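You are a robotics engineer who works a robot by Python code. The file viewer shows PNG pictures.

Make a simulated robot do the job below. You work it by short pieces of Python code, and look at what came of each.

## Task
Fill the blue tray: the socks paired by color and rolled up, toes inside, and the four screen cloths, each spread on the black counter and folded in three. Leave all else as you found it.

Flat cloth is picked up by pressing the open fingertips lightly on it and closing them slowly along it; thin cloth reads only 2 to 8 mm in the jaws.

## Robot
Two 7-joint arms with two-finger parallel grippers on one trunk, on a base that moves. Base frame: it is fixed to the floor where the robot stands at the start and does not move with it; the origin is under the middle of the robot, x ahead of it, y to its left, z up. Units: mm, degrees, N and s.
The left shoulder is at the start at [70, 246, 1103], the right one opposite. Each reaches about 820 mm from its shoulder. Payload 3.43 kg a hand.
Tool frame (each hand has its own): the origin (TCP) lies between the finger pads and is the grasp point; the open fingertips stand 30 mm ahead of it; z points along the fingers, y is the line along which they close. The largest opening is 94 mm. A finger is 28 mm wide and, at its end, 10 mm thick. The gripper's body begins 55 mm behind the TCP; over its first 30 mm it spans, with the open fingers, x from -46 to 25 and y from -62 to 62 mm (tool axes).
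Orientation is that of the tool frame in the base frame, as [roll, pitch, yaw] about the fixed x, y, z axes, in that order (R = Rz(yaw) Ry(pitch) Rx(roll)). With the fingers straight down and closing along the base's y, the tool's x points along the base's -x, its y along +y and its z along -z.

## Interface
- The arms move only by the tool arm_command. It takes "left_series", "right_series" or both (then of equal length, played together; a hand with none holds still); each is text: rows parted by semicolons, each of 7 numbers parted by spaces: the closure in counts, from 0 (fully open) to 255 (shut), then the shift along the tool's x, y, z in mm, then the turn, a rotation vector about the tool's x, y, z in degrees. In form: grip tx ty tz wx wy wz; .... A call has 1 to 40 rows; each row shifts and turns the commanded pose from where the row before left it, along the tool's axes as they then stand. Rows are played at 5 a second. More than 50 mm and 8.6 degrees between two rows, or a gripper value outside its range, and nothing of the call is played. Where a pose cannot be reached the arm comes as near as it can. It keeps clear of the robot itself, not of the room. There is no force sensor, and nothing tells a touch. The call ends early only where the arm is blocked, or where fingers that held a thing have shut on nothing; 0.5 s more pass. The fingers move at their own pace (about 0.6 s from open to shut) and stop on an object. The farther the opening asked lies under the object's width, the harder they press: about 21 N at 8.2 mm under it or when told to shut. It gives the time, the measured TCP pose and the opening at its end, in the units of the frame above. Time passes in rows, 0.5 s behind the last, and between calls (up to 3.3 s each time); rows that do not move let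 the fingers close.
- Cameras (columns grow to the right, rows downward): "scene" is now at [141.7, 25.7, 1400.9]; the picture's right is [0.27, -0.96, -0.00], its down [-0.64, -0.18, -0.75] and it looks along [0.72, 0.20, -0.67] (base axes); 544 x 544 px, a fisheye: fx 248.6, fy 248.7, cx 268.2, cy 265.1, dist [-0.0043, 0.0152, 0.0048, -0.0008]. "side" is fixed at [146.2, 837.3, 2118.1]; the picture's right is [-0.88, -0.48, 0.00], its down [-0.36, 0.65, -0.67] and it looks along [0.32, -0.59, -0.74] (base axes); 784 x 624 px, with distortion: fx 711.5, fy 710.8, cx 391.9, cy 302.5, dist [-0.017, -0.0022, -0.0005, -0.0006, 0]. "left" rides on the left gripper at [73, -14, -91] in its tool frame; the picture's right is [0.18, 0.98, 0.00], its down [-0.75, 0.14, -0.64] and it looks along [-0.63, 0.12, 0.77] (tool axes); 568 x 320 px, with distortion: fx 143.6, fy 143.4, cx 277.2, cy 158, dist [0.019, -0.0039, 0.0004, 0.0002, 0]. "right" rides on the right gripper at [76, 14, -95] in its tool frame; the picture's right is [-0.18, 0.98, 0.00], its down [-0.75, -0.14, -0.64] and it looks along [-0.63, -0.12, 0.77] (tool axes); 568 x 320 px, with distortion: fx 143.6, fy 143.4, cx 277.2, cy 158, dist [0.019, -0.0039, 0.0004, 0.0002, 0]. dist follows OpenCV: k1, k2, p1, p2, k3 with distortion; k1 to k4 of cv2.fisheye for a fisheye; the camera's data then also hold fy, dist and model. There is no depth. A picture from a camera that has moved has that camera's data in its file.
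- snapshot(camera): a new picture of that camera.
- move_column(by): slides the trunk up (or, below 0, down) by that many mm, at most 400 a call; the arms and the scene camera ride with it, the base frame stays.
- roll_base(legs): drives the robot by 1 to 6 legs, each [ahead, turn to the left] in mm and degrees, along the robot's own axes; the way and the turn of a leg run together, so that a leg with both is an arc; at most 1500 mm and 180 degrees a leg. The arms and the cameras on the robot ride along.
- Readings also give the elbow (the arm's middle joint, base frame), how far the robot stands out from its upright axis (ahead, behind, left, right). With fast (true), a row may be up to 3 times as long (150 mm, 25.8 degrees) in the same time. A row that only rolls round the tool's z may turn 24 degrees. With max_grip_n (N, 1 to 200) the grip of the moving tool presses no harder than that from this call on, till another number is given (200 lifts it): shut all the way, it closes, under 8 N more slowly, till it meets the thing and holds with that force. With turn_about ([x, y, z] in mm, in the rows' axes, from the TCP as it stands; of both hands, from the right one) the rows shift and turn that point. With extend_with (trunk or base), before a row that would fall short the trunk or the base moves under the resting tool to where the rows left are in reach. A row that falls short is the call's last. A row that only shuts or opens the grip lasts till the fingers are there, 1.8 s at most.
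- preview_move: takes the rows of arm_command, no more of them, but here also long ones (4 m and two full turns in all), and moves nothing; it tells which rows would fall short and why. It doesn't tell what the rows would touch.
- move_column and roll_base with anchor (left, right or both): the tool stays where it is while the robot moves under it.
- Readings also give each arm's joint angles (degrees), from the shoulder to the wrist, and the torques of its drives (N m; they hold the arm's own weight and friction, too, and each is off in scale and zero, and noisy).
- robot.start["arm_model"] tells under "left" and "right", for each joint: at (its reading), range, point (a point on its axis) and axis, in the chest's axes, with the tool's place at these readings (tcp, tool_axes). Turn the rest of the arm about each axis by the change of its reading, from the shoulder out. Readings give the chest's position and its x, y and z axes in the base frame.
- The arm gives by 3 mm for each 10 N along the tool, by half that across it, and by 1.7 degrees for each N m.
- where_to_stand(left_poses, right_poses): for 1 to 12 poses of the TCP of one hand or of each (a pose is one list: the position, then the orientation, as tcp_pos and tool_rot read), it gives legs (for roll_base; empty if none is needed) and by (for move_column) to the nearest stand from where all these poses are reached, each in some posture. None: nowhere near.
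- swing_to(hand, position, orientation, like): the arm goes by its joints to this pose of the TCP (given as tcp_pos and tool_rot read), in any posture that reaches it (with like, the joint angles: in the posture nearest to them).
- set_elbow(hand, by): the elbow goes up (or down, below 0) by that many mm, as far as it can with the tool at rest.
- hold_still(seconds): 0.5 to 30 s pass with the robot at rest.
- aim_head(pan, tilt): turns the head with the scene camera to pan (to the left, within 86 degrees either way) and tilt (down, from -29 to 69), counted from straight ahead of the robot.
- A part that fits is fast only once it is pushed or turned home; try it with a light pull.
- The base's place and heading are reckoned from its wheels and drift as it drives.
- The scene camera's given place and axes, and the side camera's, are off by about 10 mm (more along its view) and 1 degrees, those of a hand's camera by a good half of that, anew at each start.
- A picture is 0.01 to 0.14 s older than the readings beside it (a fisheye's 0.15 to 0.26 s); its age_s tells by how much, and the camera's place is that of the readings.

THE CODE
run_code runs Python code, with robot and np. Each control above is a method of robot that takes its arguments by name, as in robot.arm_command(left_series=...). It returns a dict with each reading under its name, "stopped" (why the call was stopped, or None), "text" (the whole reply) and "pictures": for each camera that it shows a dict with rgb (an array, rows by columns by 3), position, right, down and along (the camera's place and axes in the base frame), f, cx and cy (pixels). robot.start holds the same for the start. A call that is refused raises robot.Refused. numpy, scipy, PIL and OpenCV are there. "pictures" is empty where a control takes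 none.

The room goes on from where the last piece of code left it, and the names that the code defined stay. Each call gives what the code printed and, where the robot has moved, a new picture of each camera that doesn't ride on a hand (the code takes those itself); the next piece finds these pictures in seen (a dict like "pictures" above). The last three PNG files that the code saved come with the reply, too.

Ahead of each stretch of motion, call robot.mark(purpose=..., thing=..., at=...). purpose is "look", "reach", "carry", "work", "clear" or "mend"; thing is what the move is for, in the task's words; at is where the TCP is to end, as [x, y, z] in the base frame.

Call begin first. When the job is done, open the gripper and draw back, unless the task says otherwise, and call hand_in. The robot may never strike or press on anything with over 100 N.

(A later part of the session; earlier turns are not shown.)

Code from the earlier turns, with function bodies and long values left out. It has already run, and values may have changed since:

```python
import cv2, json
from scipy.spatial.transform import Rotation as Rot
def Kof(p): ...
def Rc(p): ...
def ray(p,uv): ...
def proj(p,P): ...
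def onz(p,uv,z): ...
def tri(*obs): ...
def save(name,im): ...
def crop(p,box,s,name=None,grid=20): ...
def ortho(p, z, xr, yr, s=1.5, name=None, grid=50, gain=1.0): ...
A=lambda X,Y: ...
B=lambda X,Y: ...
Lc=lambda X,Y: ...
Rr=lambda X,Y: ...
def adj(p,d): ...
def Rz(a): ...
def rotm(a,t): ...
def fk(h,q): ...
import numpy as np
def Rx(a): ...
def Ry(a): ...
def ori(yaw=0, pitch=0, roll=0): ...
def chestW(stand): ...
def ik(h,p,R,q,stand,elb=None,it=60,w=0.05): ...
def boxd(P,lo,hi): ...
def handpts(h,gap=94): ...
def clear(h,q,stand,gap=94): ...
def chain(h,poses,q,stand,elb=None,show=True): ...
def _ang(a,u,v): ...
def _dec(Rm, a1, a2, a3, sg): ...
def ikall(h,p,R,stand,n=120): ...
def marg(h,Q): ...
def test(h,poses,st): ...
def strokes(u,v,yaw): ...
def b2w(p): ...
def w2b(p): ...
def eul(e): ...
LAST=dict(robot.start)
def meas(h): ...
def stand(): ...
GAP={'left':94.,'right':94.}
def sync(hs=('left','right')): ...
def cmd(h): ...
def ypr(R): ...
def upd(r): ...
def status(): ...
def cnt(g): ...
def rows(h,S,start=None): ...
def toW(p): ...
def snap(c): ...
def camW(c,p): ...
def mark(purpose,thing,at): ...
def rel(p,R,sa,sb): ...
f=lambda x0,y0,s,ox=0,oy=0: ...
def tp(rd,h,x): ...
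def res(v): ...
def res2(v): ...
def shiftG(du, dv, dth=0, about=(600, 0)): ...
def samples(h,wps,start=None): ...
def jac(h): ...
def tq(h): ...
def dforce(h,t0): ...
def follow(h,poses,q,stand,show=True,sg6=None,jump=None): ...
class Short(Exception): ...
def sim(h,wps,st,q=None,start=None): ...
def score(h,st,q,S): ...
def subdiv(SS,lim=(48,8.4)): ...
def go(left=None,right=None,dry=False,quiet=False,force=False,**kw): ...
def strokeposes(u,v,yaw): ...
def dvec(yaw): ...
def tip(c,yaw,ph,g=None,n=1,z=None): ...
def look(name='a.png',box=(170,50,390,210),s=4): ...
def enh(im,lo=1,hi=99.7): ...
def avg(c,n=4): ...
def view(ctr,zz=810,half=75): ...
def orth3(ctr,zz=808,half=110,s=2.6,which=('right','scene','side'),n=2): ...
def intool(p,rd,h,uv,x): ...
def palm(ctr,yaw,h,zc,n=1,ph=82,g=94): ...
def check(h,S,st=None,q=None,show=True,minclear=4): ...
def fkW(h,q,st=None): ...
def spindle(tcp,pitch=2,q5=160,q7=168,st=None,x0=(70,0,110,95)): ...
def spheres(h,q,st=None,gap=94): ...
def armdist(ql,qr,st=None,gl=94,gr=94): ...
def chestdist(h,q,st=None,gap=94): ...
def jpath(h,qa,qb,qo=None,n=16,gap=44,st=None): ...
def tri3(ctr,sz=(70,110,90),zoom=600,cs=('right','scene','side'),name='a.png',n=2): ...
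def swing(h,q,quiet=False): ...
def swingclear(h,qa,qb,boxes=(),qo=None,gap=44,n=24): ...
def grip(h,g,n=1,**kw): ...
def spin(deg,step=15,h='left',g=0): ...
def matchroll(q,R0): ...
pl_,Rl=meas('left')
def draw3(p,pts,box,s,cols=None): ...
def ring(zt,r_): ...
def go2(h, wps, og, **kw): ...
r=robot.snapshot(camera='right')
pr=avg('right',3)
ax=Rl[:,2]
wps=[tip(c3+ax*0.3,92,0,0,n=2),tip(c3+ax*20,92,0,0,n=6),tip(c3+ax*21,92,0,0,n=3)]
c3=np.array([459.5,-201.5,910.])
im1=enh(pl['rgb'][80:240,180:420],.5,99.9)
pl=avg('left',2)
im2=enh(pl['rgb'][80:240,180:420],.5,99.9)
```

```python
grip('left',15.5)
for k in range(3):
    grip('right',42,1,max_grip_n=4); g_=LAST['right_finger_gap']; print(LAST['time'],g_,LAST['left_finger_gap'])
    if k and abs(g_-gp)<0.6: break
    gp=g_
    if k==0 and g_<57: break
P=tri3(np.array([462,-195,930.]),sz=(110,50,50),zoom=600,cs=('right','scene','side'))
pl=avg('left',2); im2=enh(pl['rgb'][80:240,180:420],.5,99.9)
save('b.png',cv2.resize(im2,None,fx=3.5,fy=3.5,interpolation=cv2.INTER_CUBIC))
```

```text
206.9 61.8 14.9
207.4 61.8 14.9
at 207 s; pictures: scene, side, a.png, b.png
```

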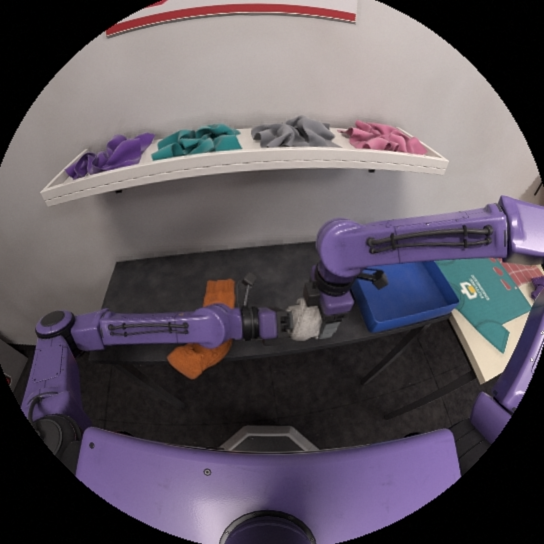

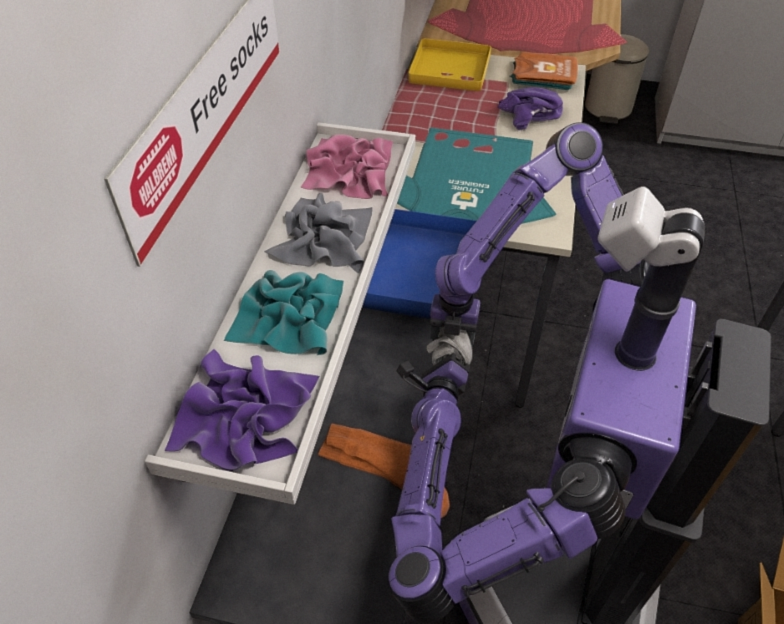

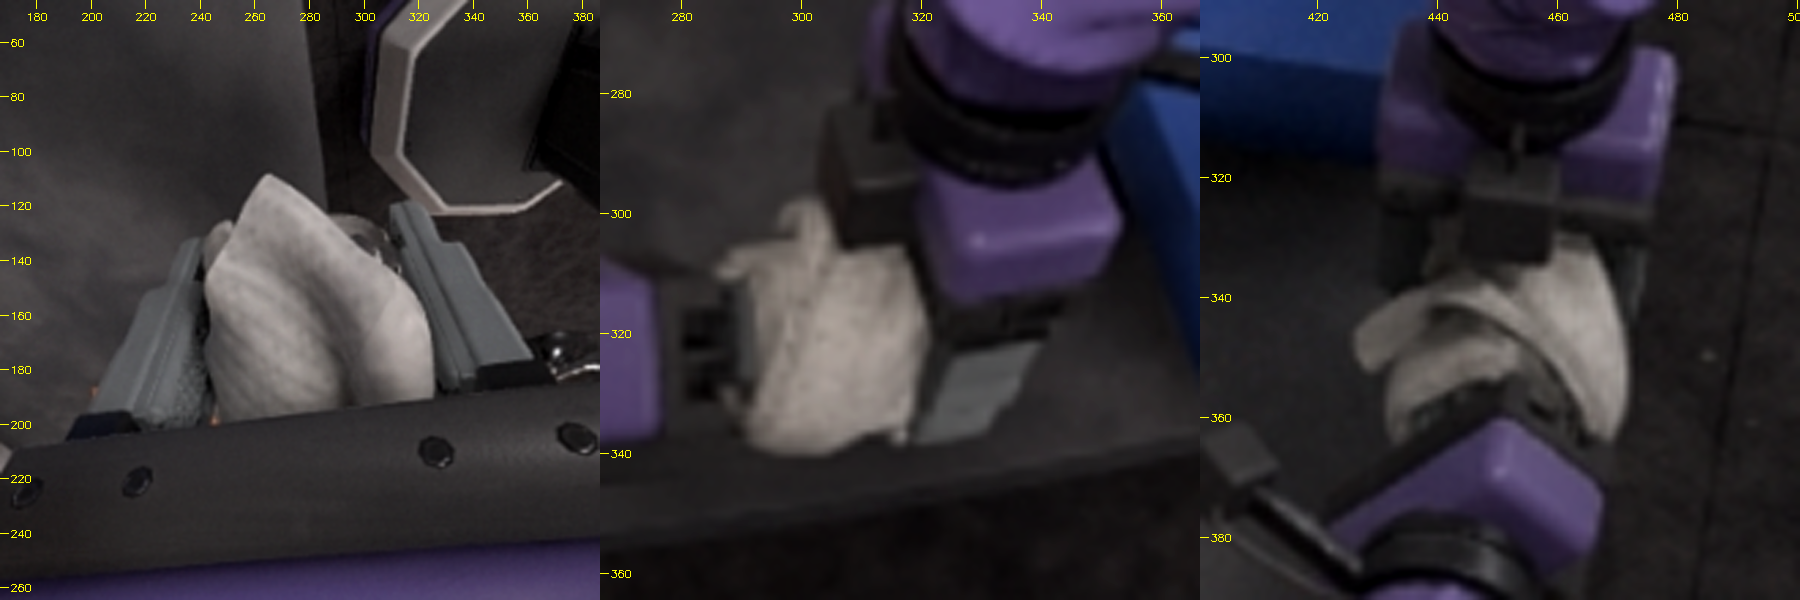

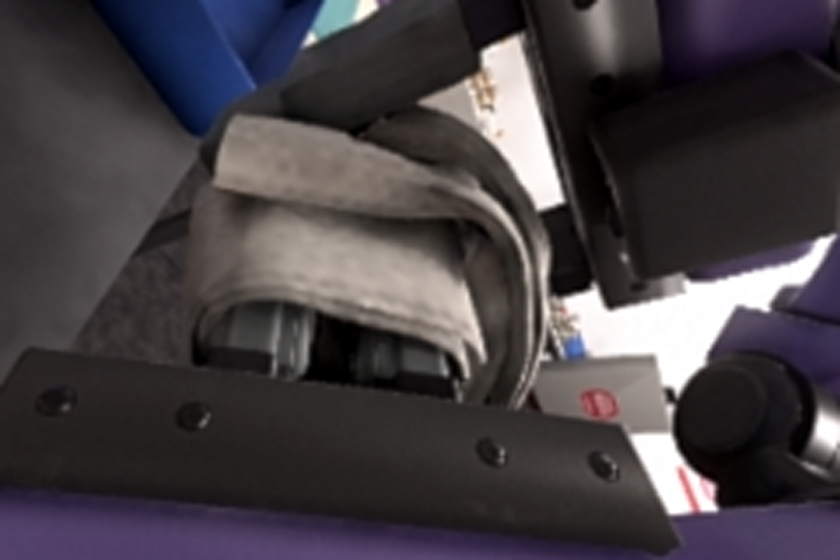

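```python
ps0=avg('scene',2); pl0=avg('left',2)
go(right=[tip(c3+ax*9,92,0,36,n=4)])
ps=avg('scene',2); pl=avg('left',2)
A=[cv2.resize(enh(crop(p,(270,280,350,350),9),.5,99.9),(720,630)) for p in (ps0,ps)]
B=[cv2.resize(enh(p['rgb'][80:240,200:383],.5,99.9),(720,630),interpolation=cv2.INTER_CUBIC) for p in (pl0,pl)]
save('a.png',np.vstack([np.hstack(A),np.hstack(B)]))
```

```text
t 208.7 stand [  84.   -38.4   -7.9 1089.5]
left [ 458.1 -173.   931.6] ypr [ 98.6 -80.3  51.1] gap 14.6 dcmd [-1.1 -0.6  0.2] q [  66.   44.   89.  123.  -69.   -1. -173.] ('top', 61, array([418., 347., 996.]))
right [ 460.4 -210.1  940.2] ypr [91.6 -0.   0. ] gap 56.4 dcmd [0.7 0.4 1.1] q [141.  32.  45. 123. -37. -72. -14.] ('shelf', 100, array([ 276., -449., 1278.]))
at 209 s; pictures: scene, side, a.png
```

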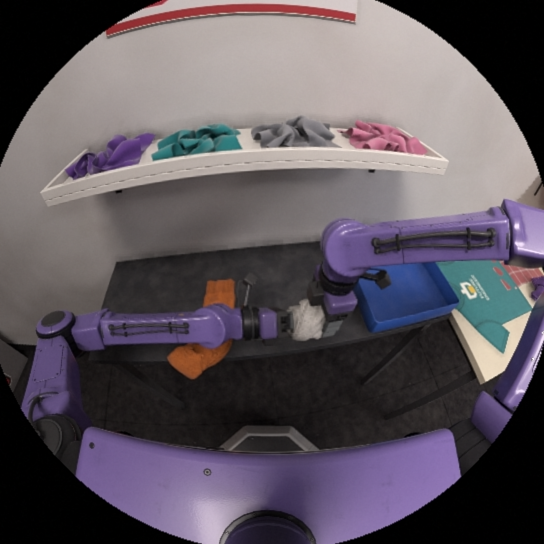

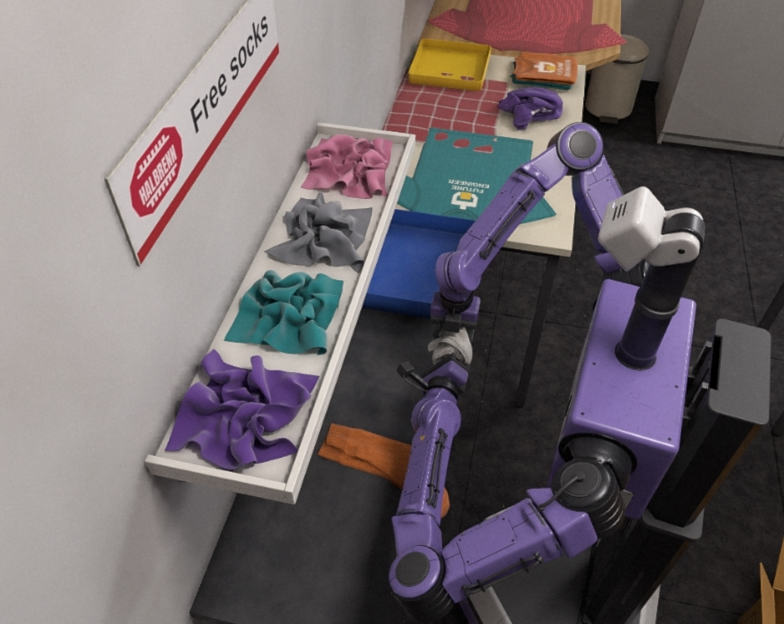

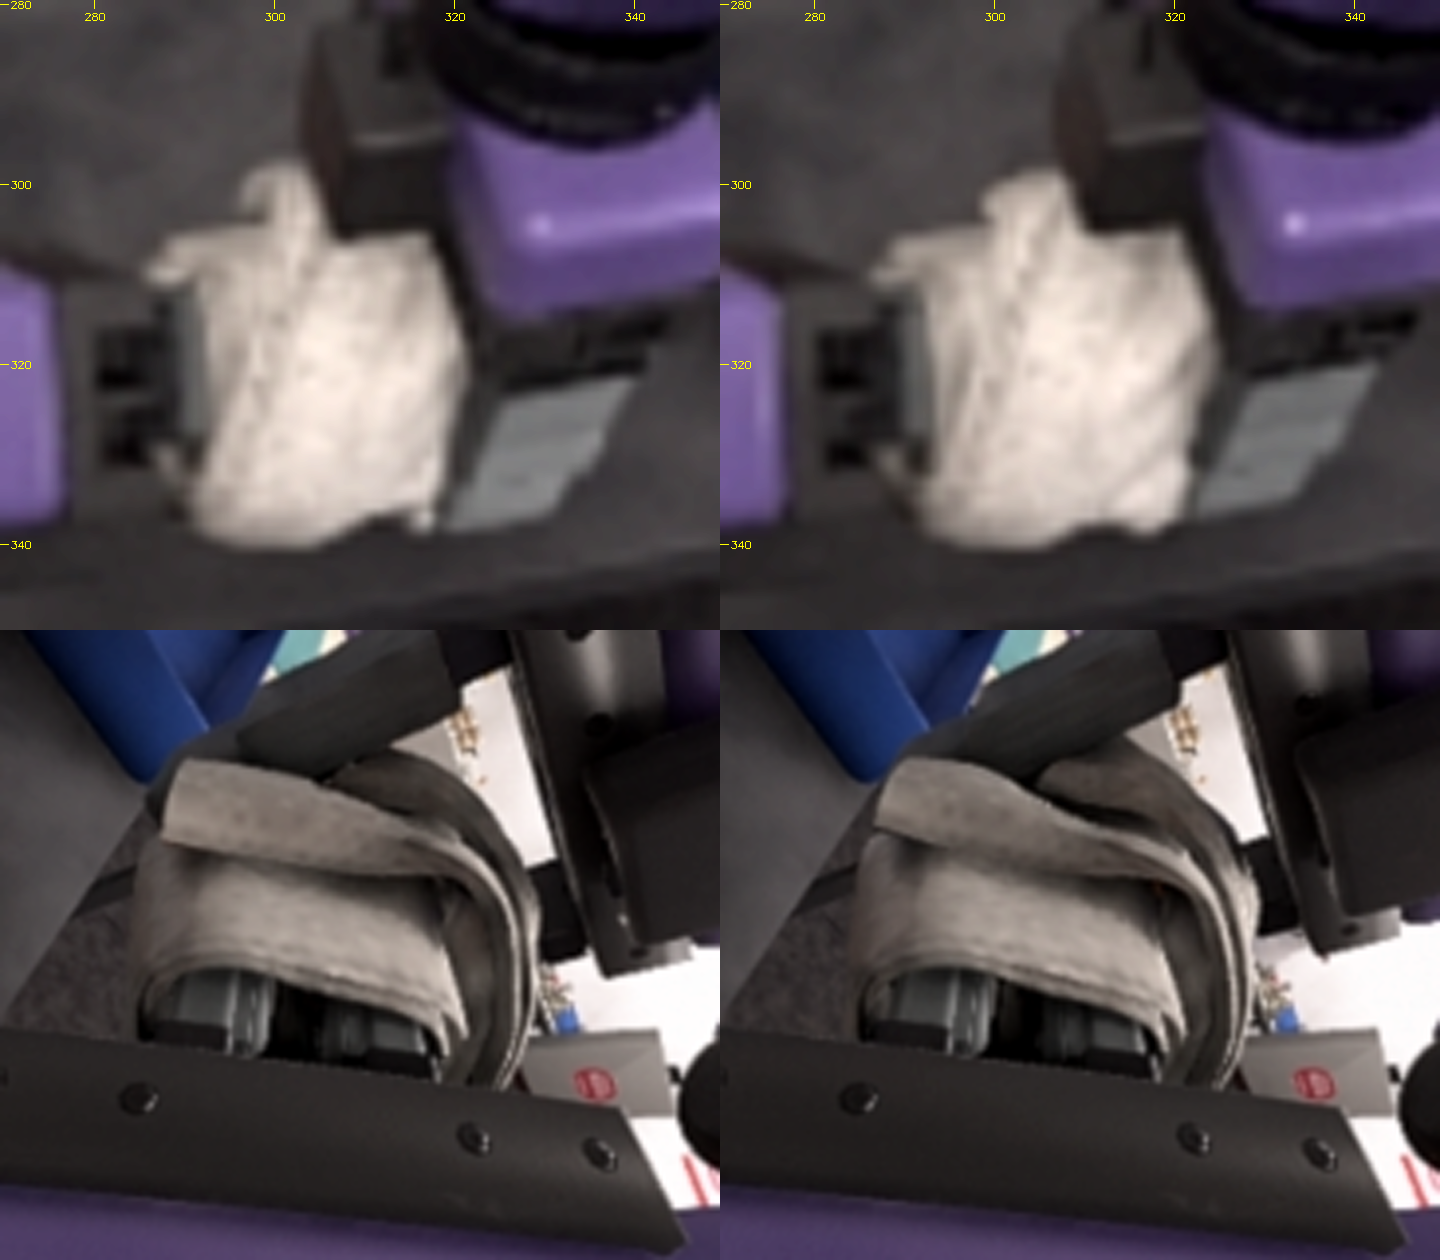

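```python
sync()
pL,RL=meas('left'); pR,RR=meas('right')
def Rx(d): return Rot.from_euler('x',d,degrees=True).as_matrix()
def both_rot(pivot,dest,Rv,n,gl,gr):
    SL=[];SR=[]; rv=Rot.from_matrix(Rv).as_rotvec()
    for k in range(1,n+1):
        s=k/n; s=0.5*s+0.5*(3*s*s-2*s**3); Rk=Rot.from_rotvec(rv*s).as_matrix(); pk=pivot+(dest-pivot)*s
        SL.append((1,pk+Rk@(pL-pivot),Rk@RL,gl)); SR.append((1,pk+Rk@(pR-pivot),Rk@RR,gr))
    return SL,SR
SL,SR=both_rot(pR,np.array([497,-172,890.]),Rx(45),9,15.5,36)
print(go(left=SL,right=SR,dry=True))
print(SL[-1][1],SL[-1][2][:,2])
Sl=samples('left',SL); Sr=samples('right',SR)
r=robot.preview_move(left_series=rows('left',Sl)[0],right_series=rows('right',Sr)[0]); print(r['text'])
```

```text
left step [7.5 6.2] added 0 left rows 9 bad [] clear (('top', 63), 0) margin 20.0 J4 maxdq 29.0 qend [  85.   37.   89.  118.  -80.  -58. -114.] elb [ 453.  313. 1069.]
right step [10.1  6.2] added 0 right rows 9 bad [] clear (('trayL', 58), 8) margin 21.0 J4 maxdq 6.0 qend [109.  53.  58. 116. -31. -47. -54.] elb [ 276. -532. 1138.]
True
[ 494.66940442 -139.73359646  910.1041669 ] [ 0.01786737 -0.62860849 -0.77751664]
every row is in reach
at 209 s; pictures: scene, side
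```

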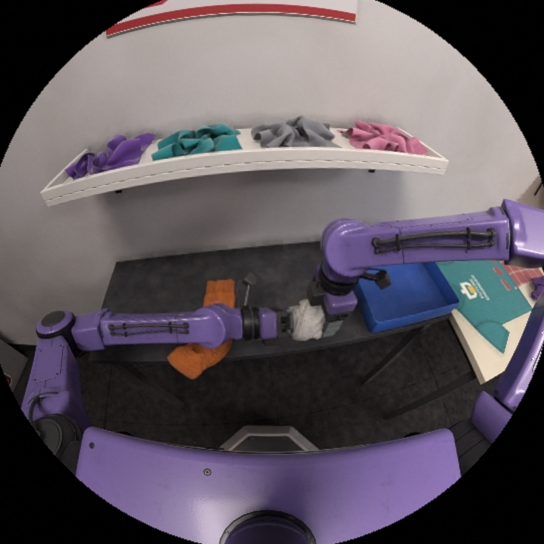

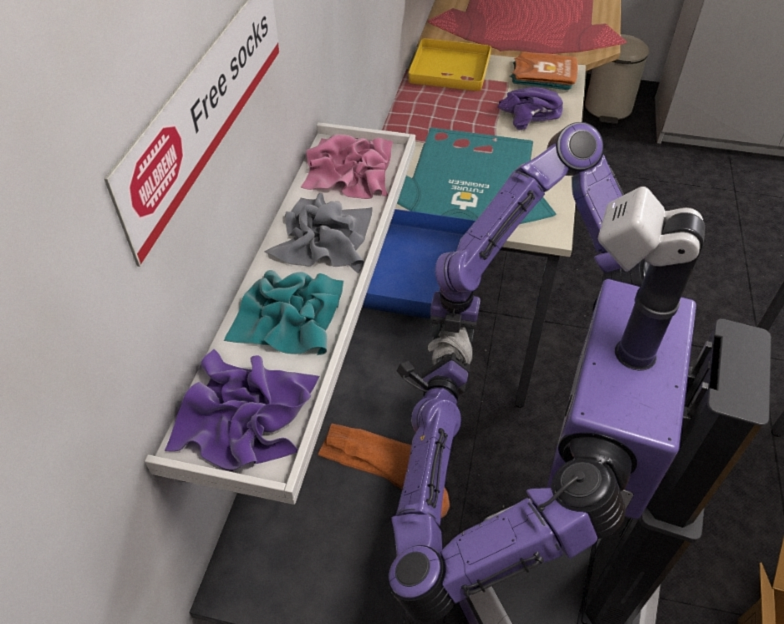

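```python
SL,SR=both_rot(pR,np.array([497,-172,890.]),Rx(45),11,15.5,62)
go(left=SL,right=SR)
def view2(ctr):
    P=tri3(np.array(ctr,float),sz=(110,45,45),zoom=600,cs=('right','scene','side'))
    pl=avg('left',2); save('b.png',cv2.resize(enh(pl['rgb'][60:240,170:410],.5,99.9),None,fx=3.5,fy=3.5,interpolation=cv2.INTER_CUBIC)); return P
P=view2([495,-150,900])
```

```text
t 211.4 stand [  84.   -38.1   -7.9 1088.7]
left [ 495.7 -138.4  910.5] ypr [135.  -27.5  29. ] gap 15.4 dcmd [1.  1.3 0.4] q [ 126.   24.   49.  118.  -52.  -20. -138.] ('top', 104, array([ 430.,  260., 1235.]))
right [ 496.  -173.1  889.4] ypr [91.3 44.8 -1.2] gap 61.8 dcmd [-1.  -1.1 -0.6] q [110.  53.  57. 116. -31. -47. -55.] ('trayL', 57, array([ 275., -532., 1139.]))
at 212 s; pictures: scene, side, a.png, b.png
```

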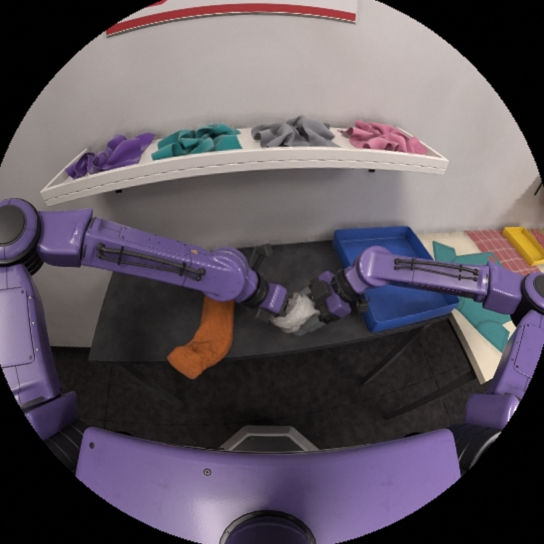

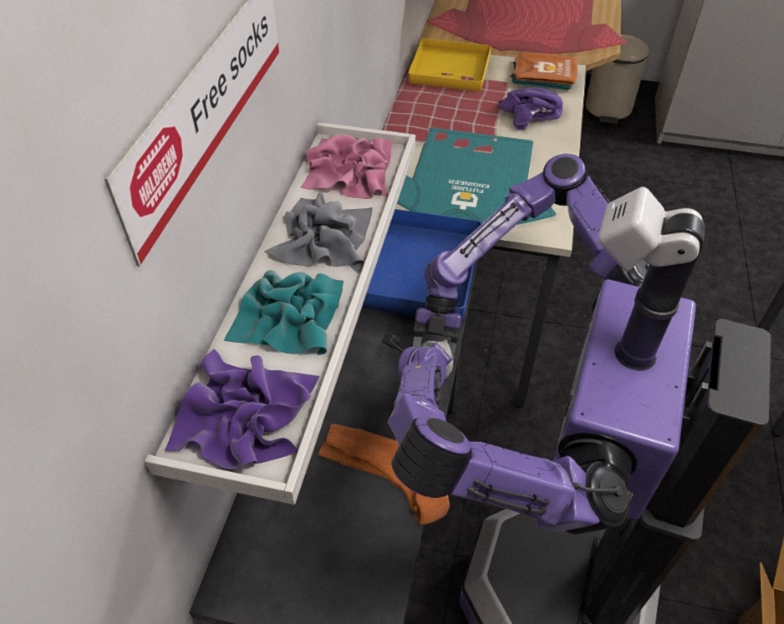

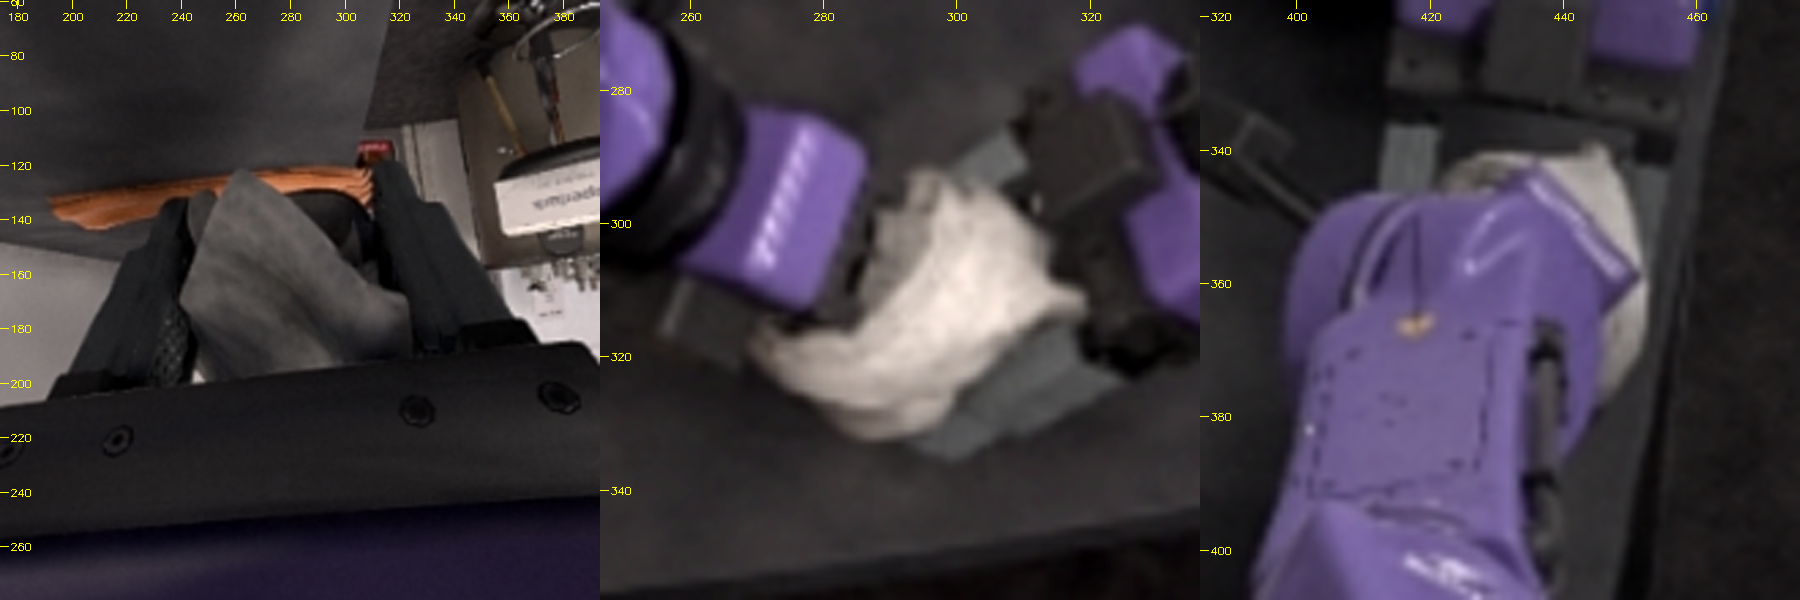

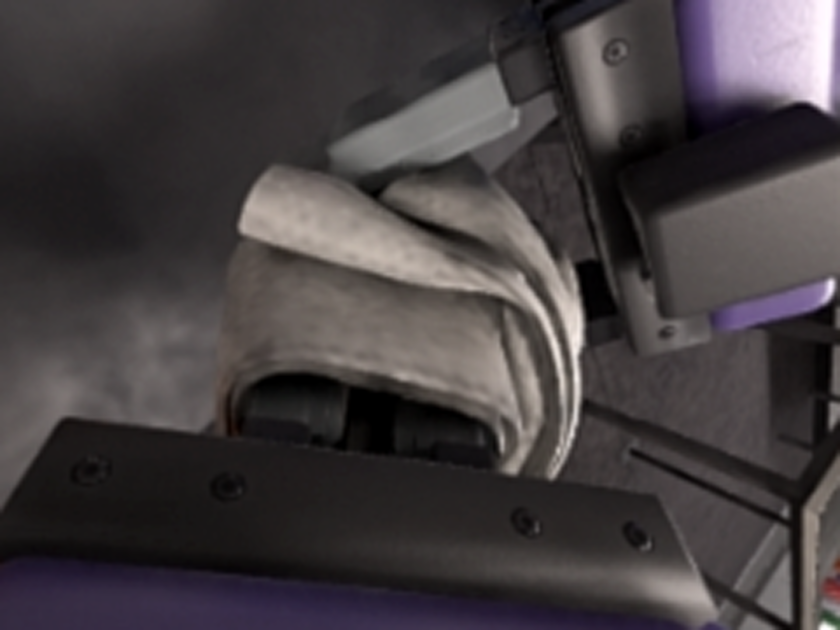

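```python
def grips(seq):
    r=upd(robot.arm_command(left_series='; '.join('%d 0 0 0 0 0 0'%cnt(a) for a,b in seq),right_series='; '.join('%d 0 0 0 0 0 0'%cnt(b) for a,b in seq)))
    GAP['left'],GAP['right']=seq[-1]; status(); return r
pl0=avg('left',2)
grips([(28,72),(9,72),(20,72),(13,70)])
P=view2([495,-150,900])
pl=avg('left',2)
save('b.png',np.hstack([cv2.resize(enh(p['rgb'][60:240,170:410],.5,99.9),None,fx=3.5,fy=3.5,interpolation=cv2.INTER_CUBIC) for p in (pl0,pl)]))
```

```text
t 214.5 stand [  84.   -38.4   -7.9 1088.7]
left [ 495.7 -138.9  910.3] ypr [135.  -27.5  29. ] gap 11.9 dcmd [1.  0.8 0.2] q [ 126.   24.   49.  118.  -52.  -20. -138.] ('top', 104, array([ 430.,  259., 1235.]))
right [ 496.1 -173.4  889.2] ypr [91.2 44.9 -1.2] gap 67.8 dcmd [-0.9 -1.4 -0.8] q [110.  53.  57. 116. -31. -47. -55.] ('trayL', 56, array([ 275., -533., 1138.]))
at 215 s; pictures: scene, side, a.png, b.png
```

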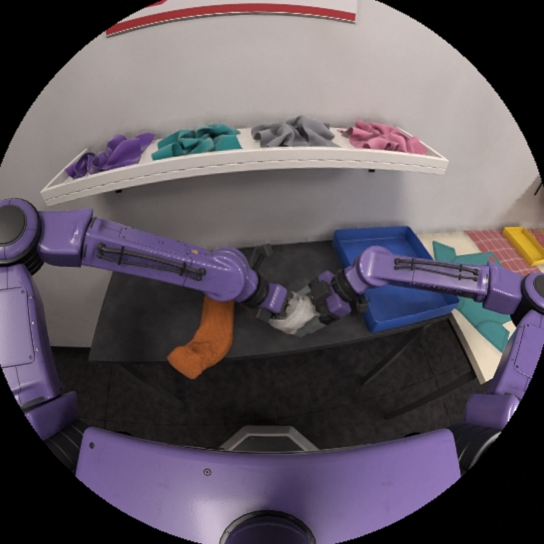

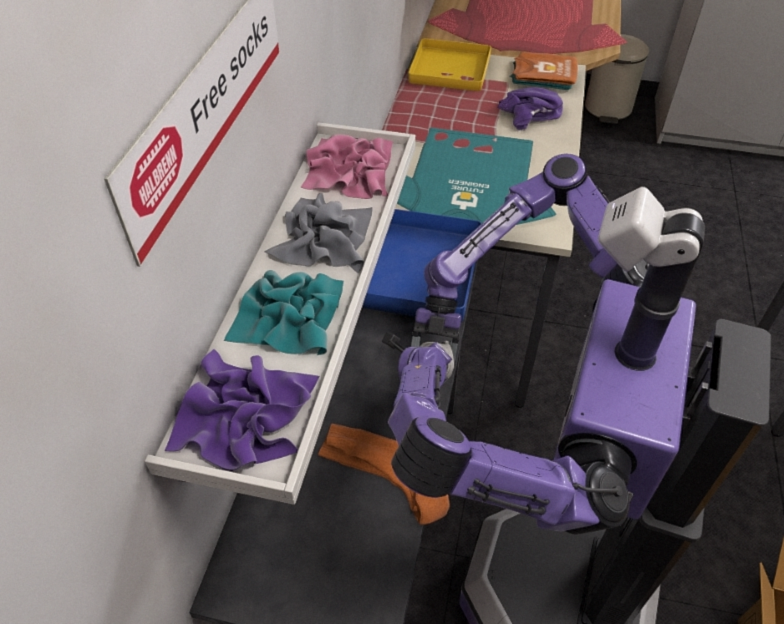

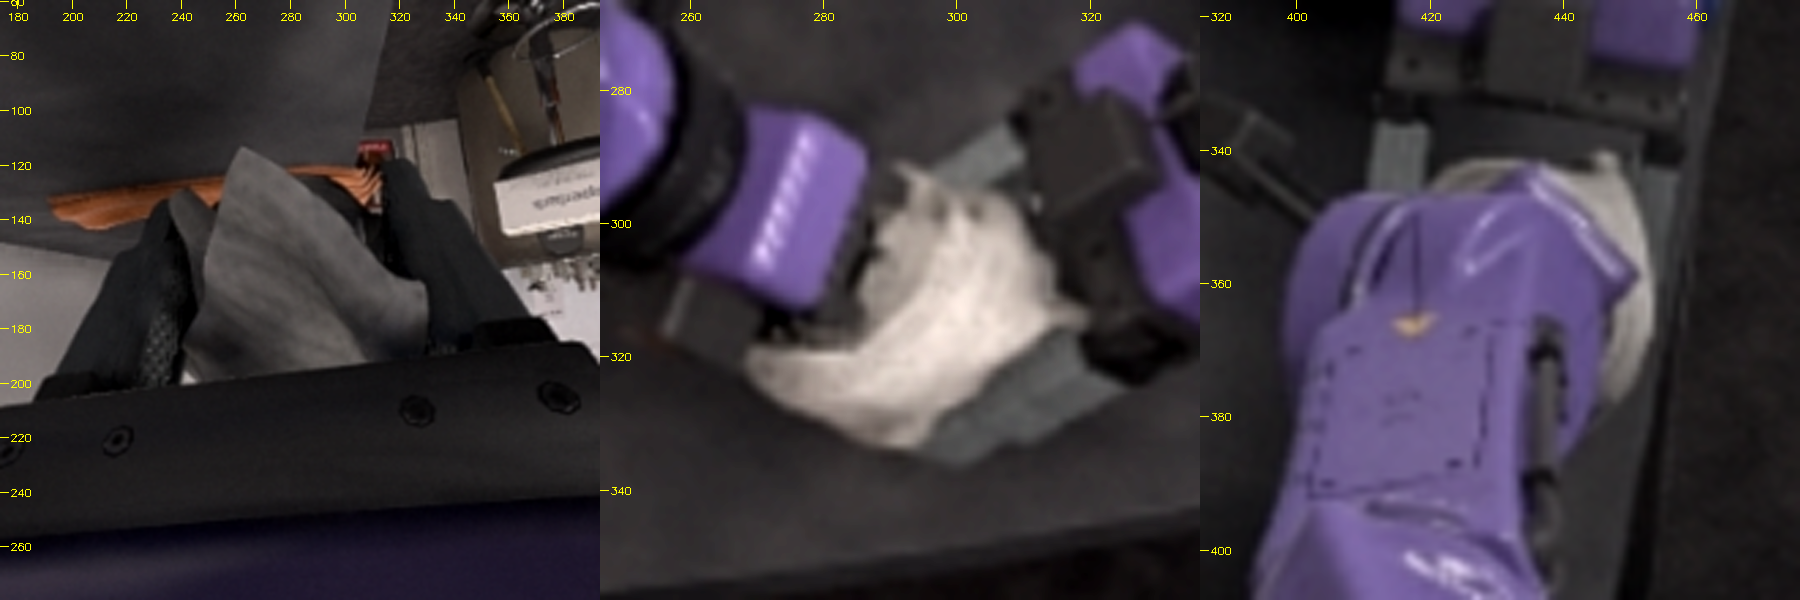

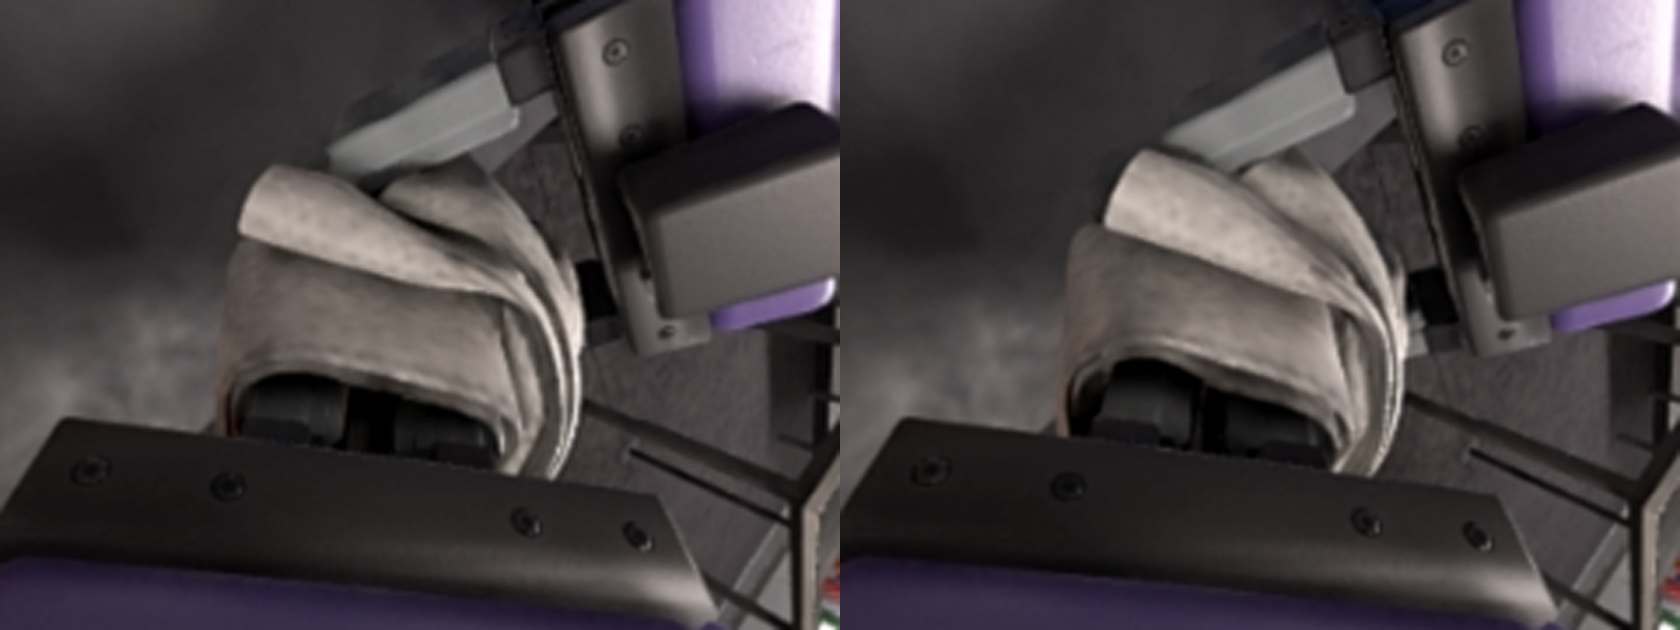

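```python
pl0=avg('left',3); ps0=avg('scene',2)
pL,RL=cmd('left')
go(left=[(2,pL-RL[:,2]*4,RL,16),(3,pL-RL[:,2]*15,RL,16)])
P=view2([495,-150,900])
pl=avg('left',3)
def gam(im,g=1.8): return np.clip(255*(im/255.)**(1/g),0,255).astype(np.uint8)
save('b.png',np.hstack([cv2.resize(gam(enh(p['rgb'][60:240,170:410],.5,99.9)),None,fx=3.5,fy=3.5,interpolation=cv2.INTER_CUBIC) for p in (pl0,pl)]))
```

```text
t 215.9 stand [  84.   -38.3   -7.9 1088.8]
left [ 495.1 -129.4  921.9] ypr [135.1 -27.5  29. ] gap 15.9 dcmd [0.7 0.9 0.1] q [ 128.   27.   50.  120.  -51.  -22. -139.] ('shelf', 105, array([ 425.,  274., 1237.]))
right [ 495.8 -173.4  889.5] ypr [91.1 44.9 -1.2] gap 69.9 dcmd [-1.2 -1.4 -0.5] q [110.  53.  57. 116. -31. -47. -55.] ('trayL', 57, array([ 275., -533., 1139.]))
at 216 s; pictures: scene, side, a.png, b.png
```

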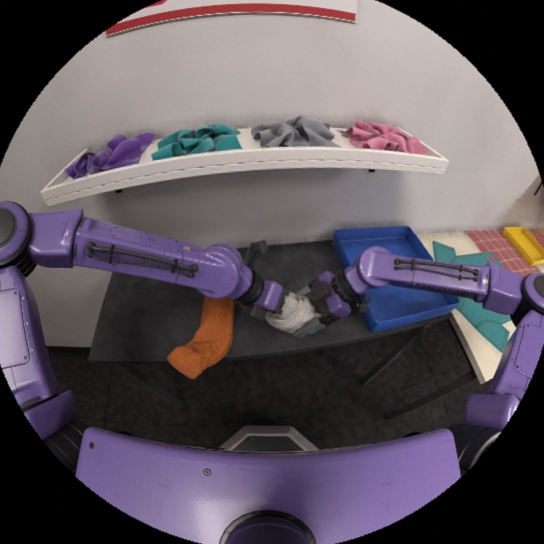

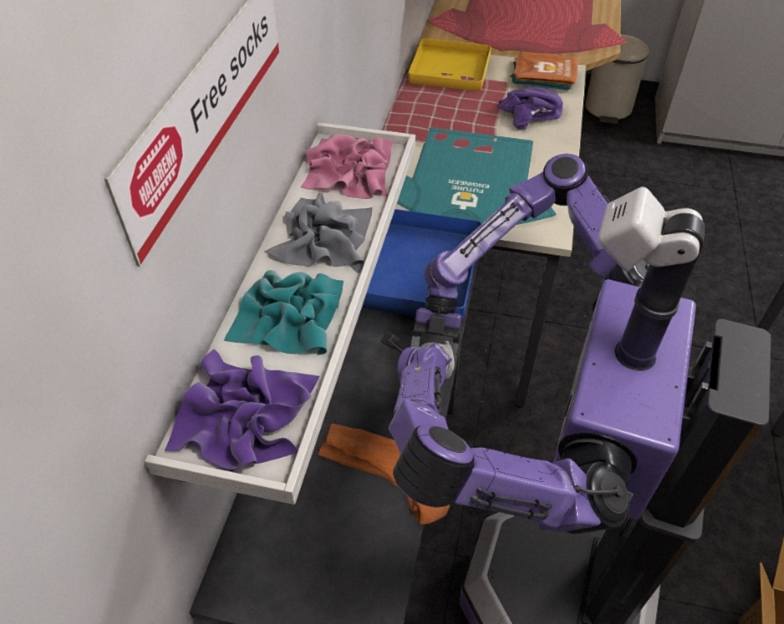

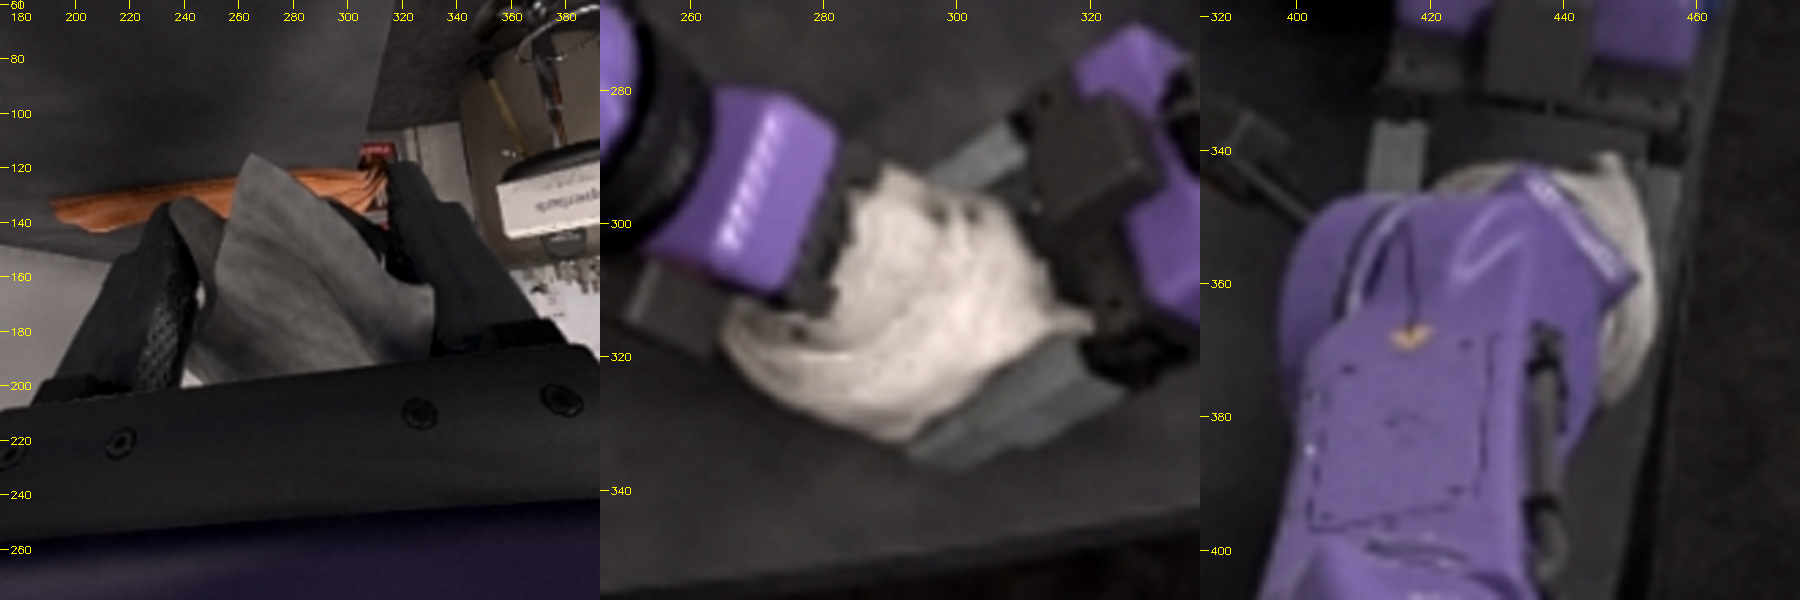

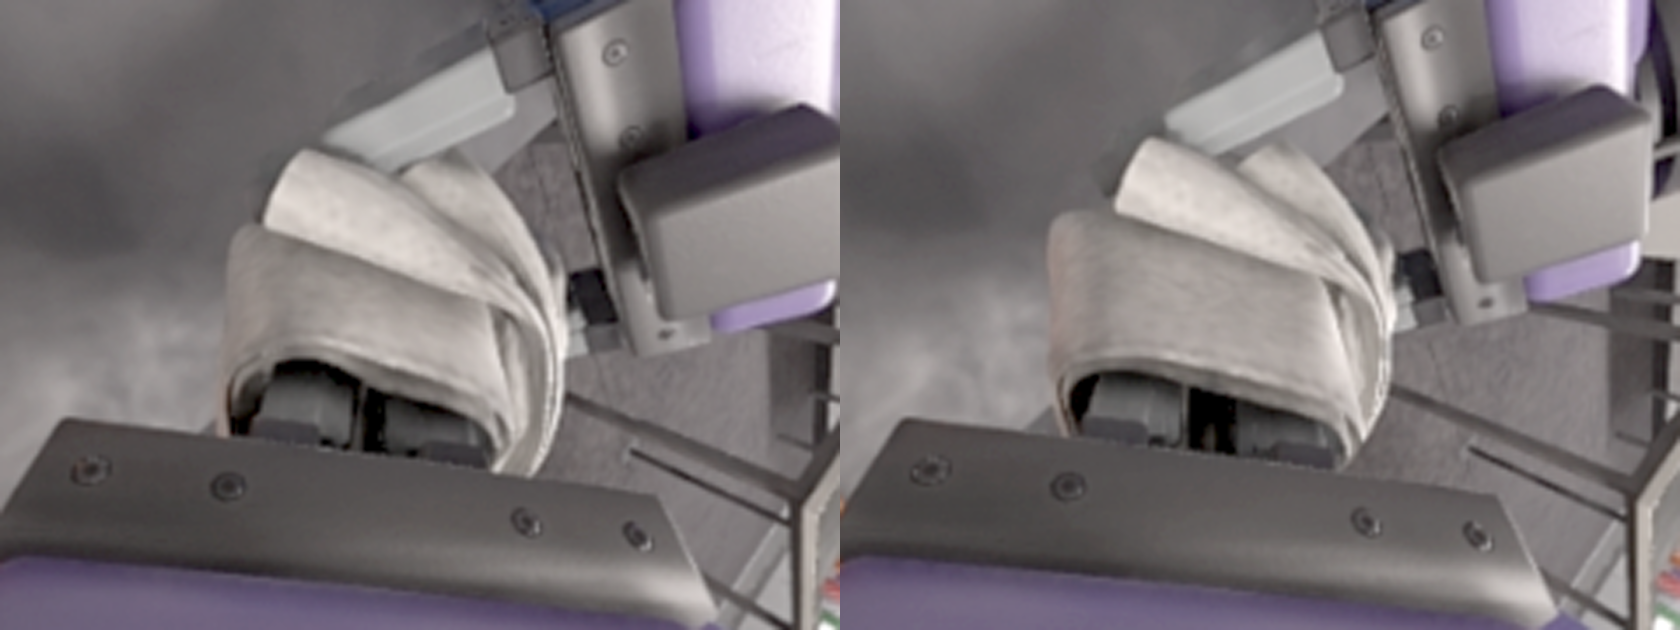

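```python
pL,RL=cmd('left'); pR,RR=cmd('right')
SL,SR=both_rot(pR,np.array([497,-165,903.]),Rx(29),7,16,42)
print(go(left=SL,right=SR,dry=True))
go(left=SL,right=SR)
P=view2([495,-155,925])
pl=avg('left',3)
save('b.png',cv2.resize(gam(enh(pl['rgb'][60:240,170:410],.5,99.9)),None,fx=3.5,fy=3.5,interpolation=cv2.INTER_CUBIC))
```

```text
left step [5.8 5.2] added 0 left rows 7 bad [] clear (('shelf', 68), 6) margin 26.0 J4 maxdq 7.0 qend [ 135.    7.   55.  103.  -28.  -60. -126.] elb [ 403.  179. 1283.]
right step [2.6 5.2] added 0 right rows 7 bad [] clear (('top', 39), 6) margin 28.0 J4 maxdq 6.0 qend [ 83.  60.  76. 111.  -2. -50. -87.] elb [ 251. -550. 1062.]
True
t 218.1 stand [  83.8  -38.4   -7.9 1088.7]
left [ 495.3 -143.2  951.5] ypr [141.4  -7.5   7. ] gap 15.9 dcmd [0.9 0.8 0.5] q [ 136.    7.   54.  104.  -29.  -59. -126.] ('shelf', 69, array([ 402.,  180., 1284.]))
right [ 495.9 -166.   902.3] ypr [90.7 74.  -1.4] gap 41.3 dcmd [-1.1 -1.  -0.7] q [ 84.  60.  74. 111.  -1. -51. -88.] ('top', 38, array([ 251., -550., 1065.]))
at 218 s; pictures: scene, side, a.png, b.png
```

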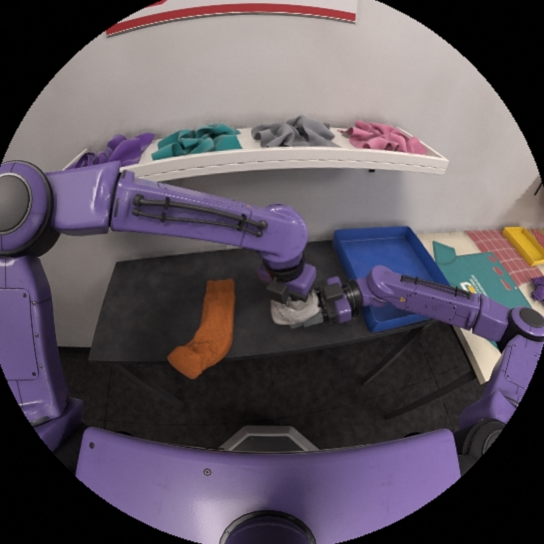

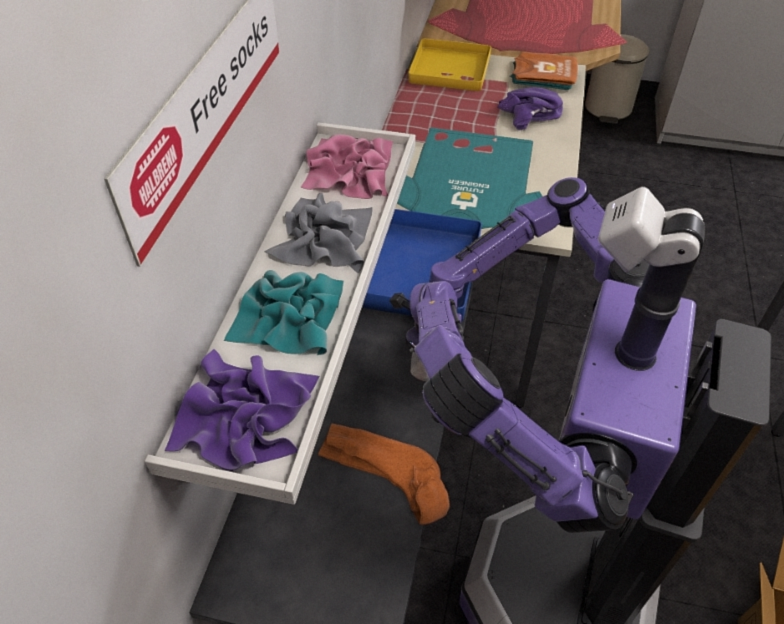

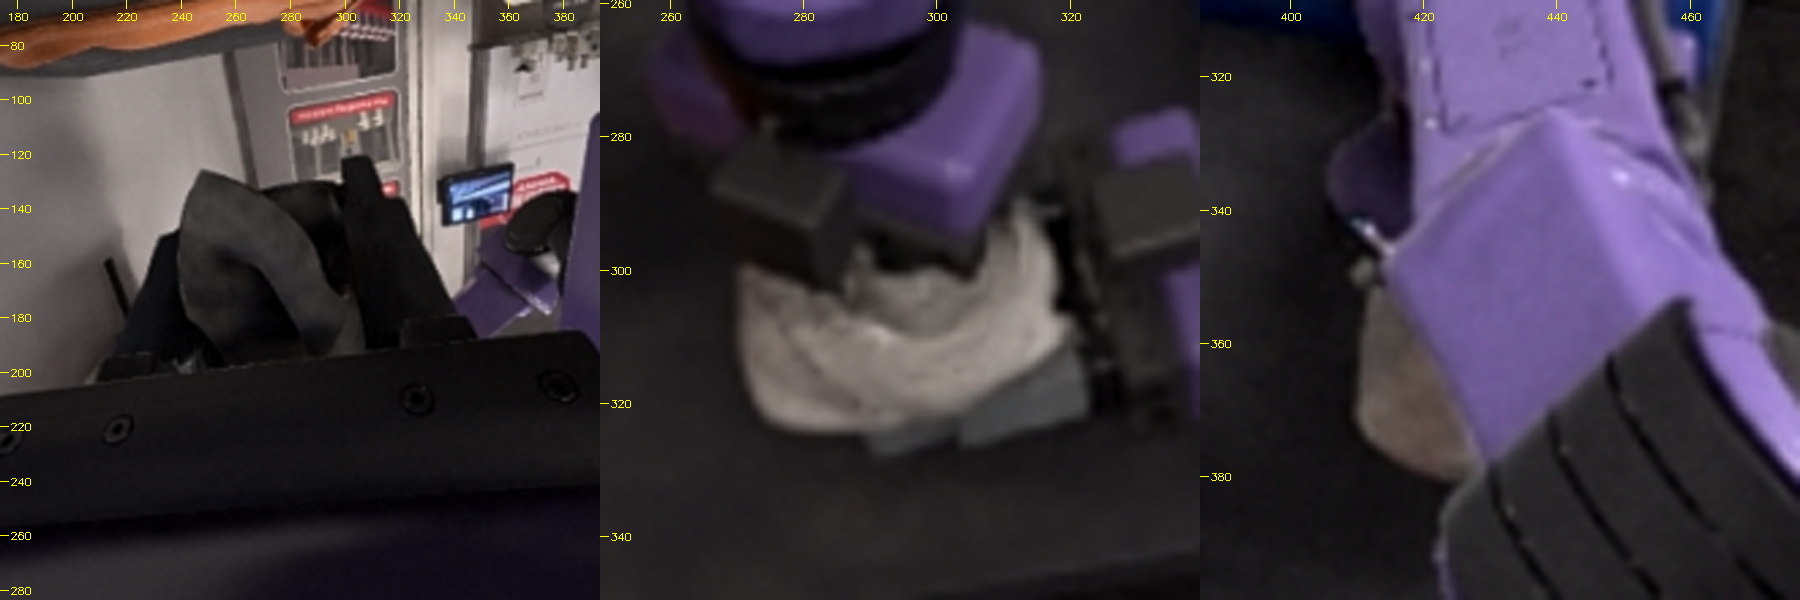

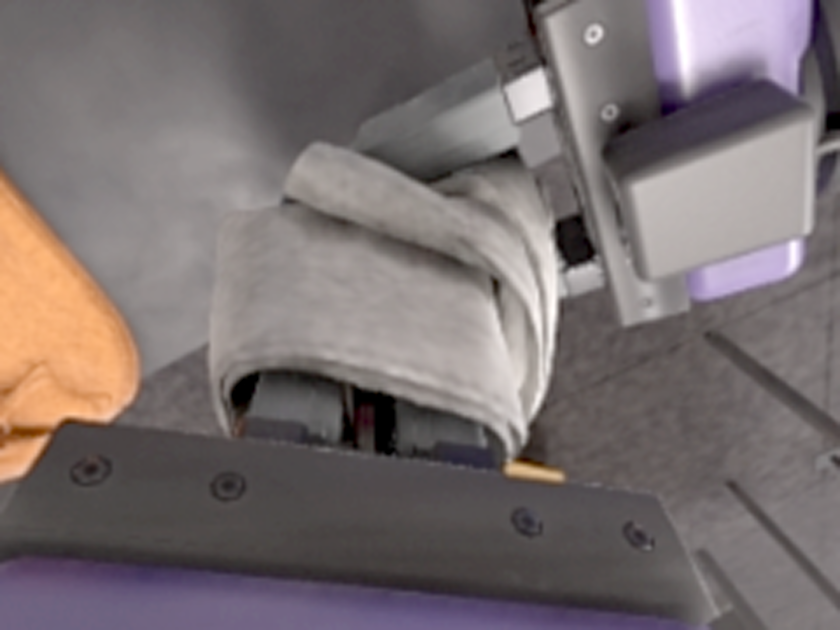

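```python
pl0=pl
pL,RL=cmd('left')
go(left=[(1,pL-RL[:,2]*2,RL,13),(4,pL-RL[:,2]*20,RL,13)])
P=view2([495,-155,935])
pl=avg('left',3)
save('b.png',np.hstack([cv2.resize(gam(enh(p['rgb'][60:240,170:410],.5,99.9),1.4),None,fx=3.5,fy=3.5,interpolation=cv2.INTER_CUBIC) for p in (pl0,pl)]))
```

```text
t 219.6 stand [  84.   -38.4   -7.9 1088.7]
left [ 494.6 -139.8  971.5] ypr [141.5  -7.5   7.1] gap 12.7 dcmd [0.6 0.7 0.8] q [ 138.    9.   56.  104.  -26.  -62. -126.] ('shelf', 64, array([ 396.,  188., 1291.]))
right [ 496.2 -166.3  902.5] ypr [90.8 74.  -1.5] gap 41.0 dcmd [-0.8 -1.3 -0.5] q [ 84.  60.  74. 111.  -1. -51. -88.] ('top', 39, array([ 252., -550., 1065.]))
at 220 s; pictures: scene, side, a.png, b.png
```

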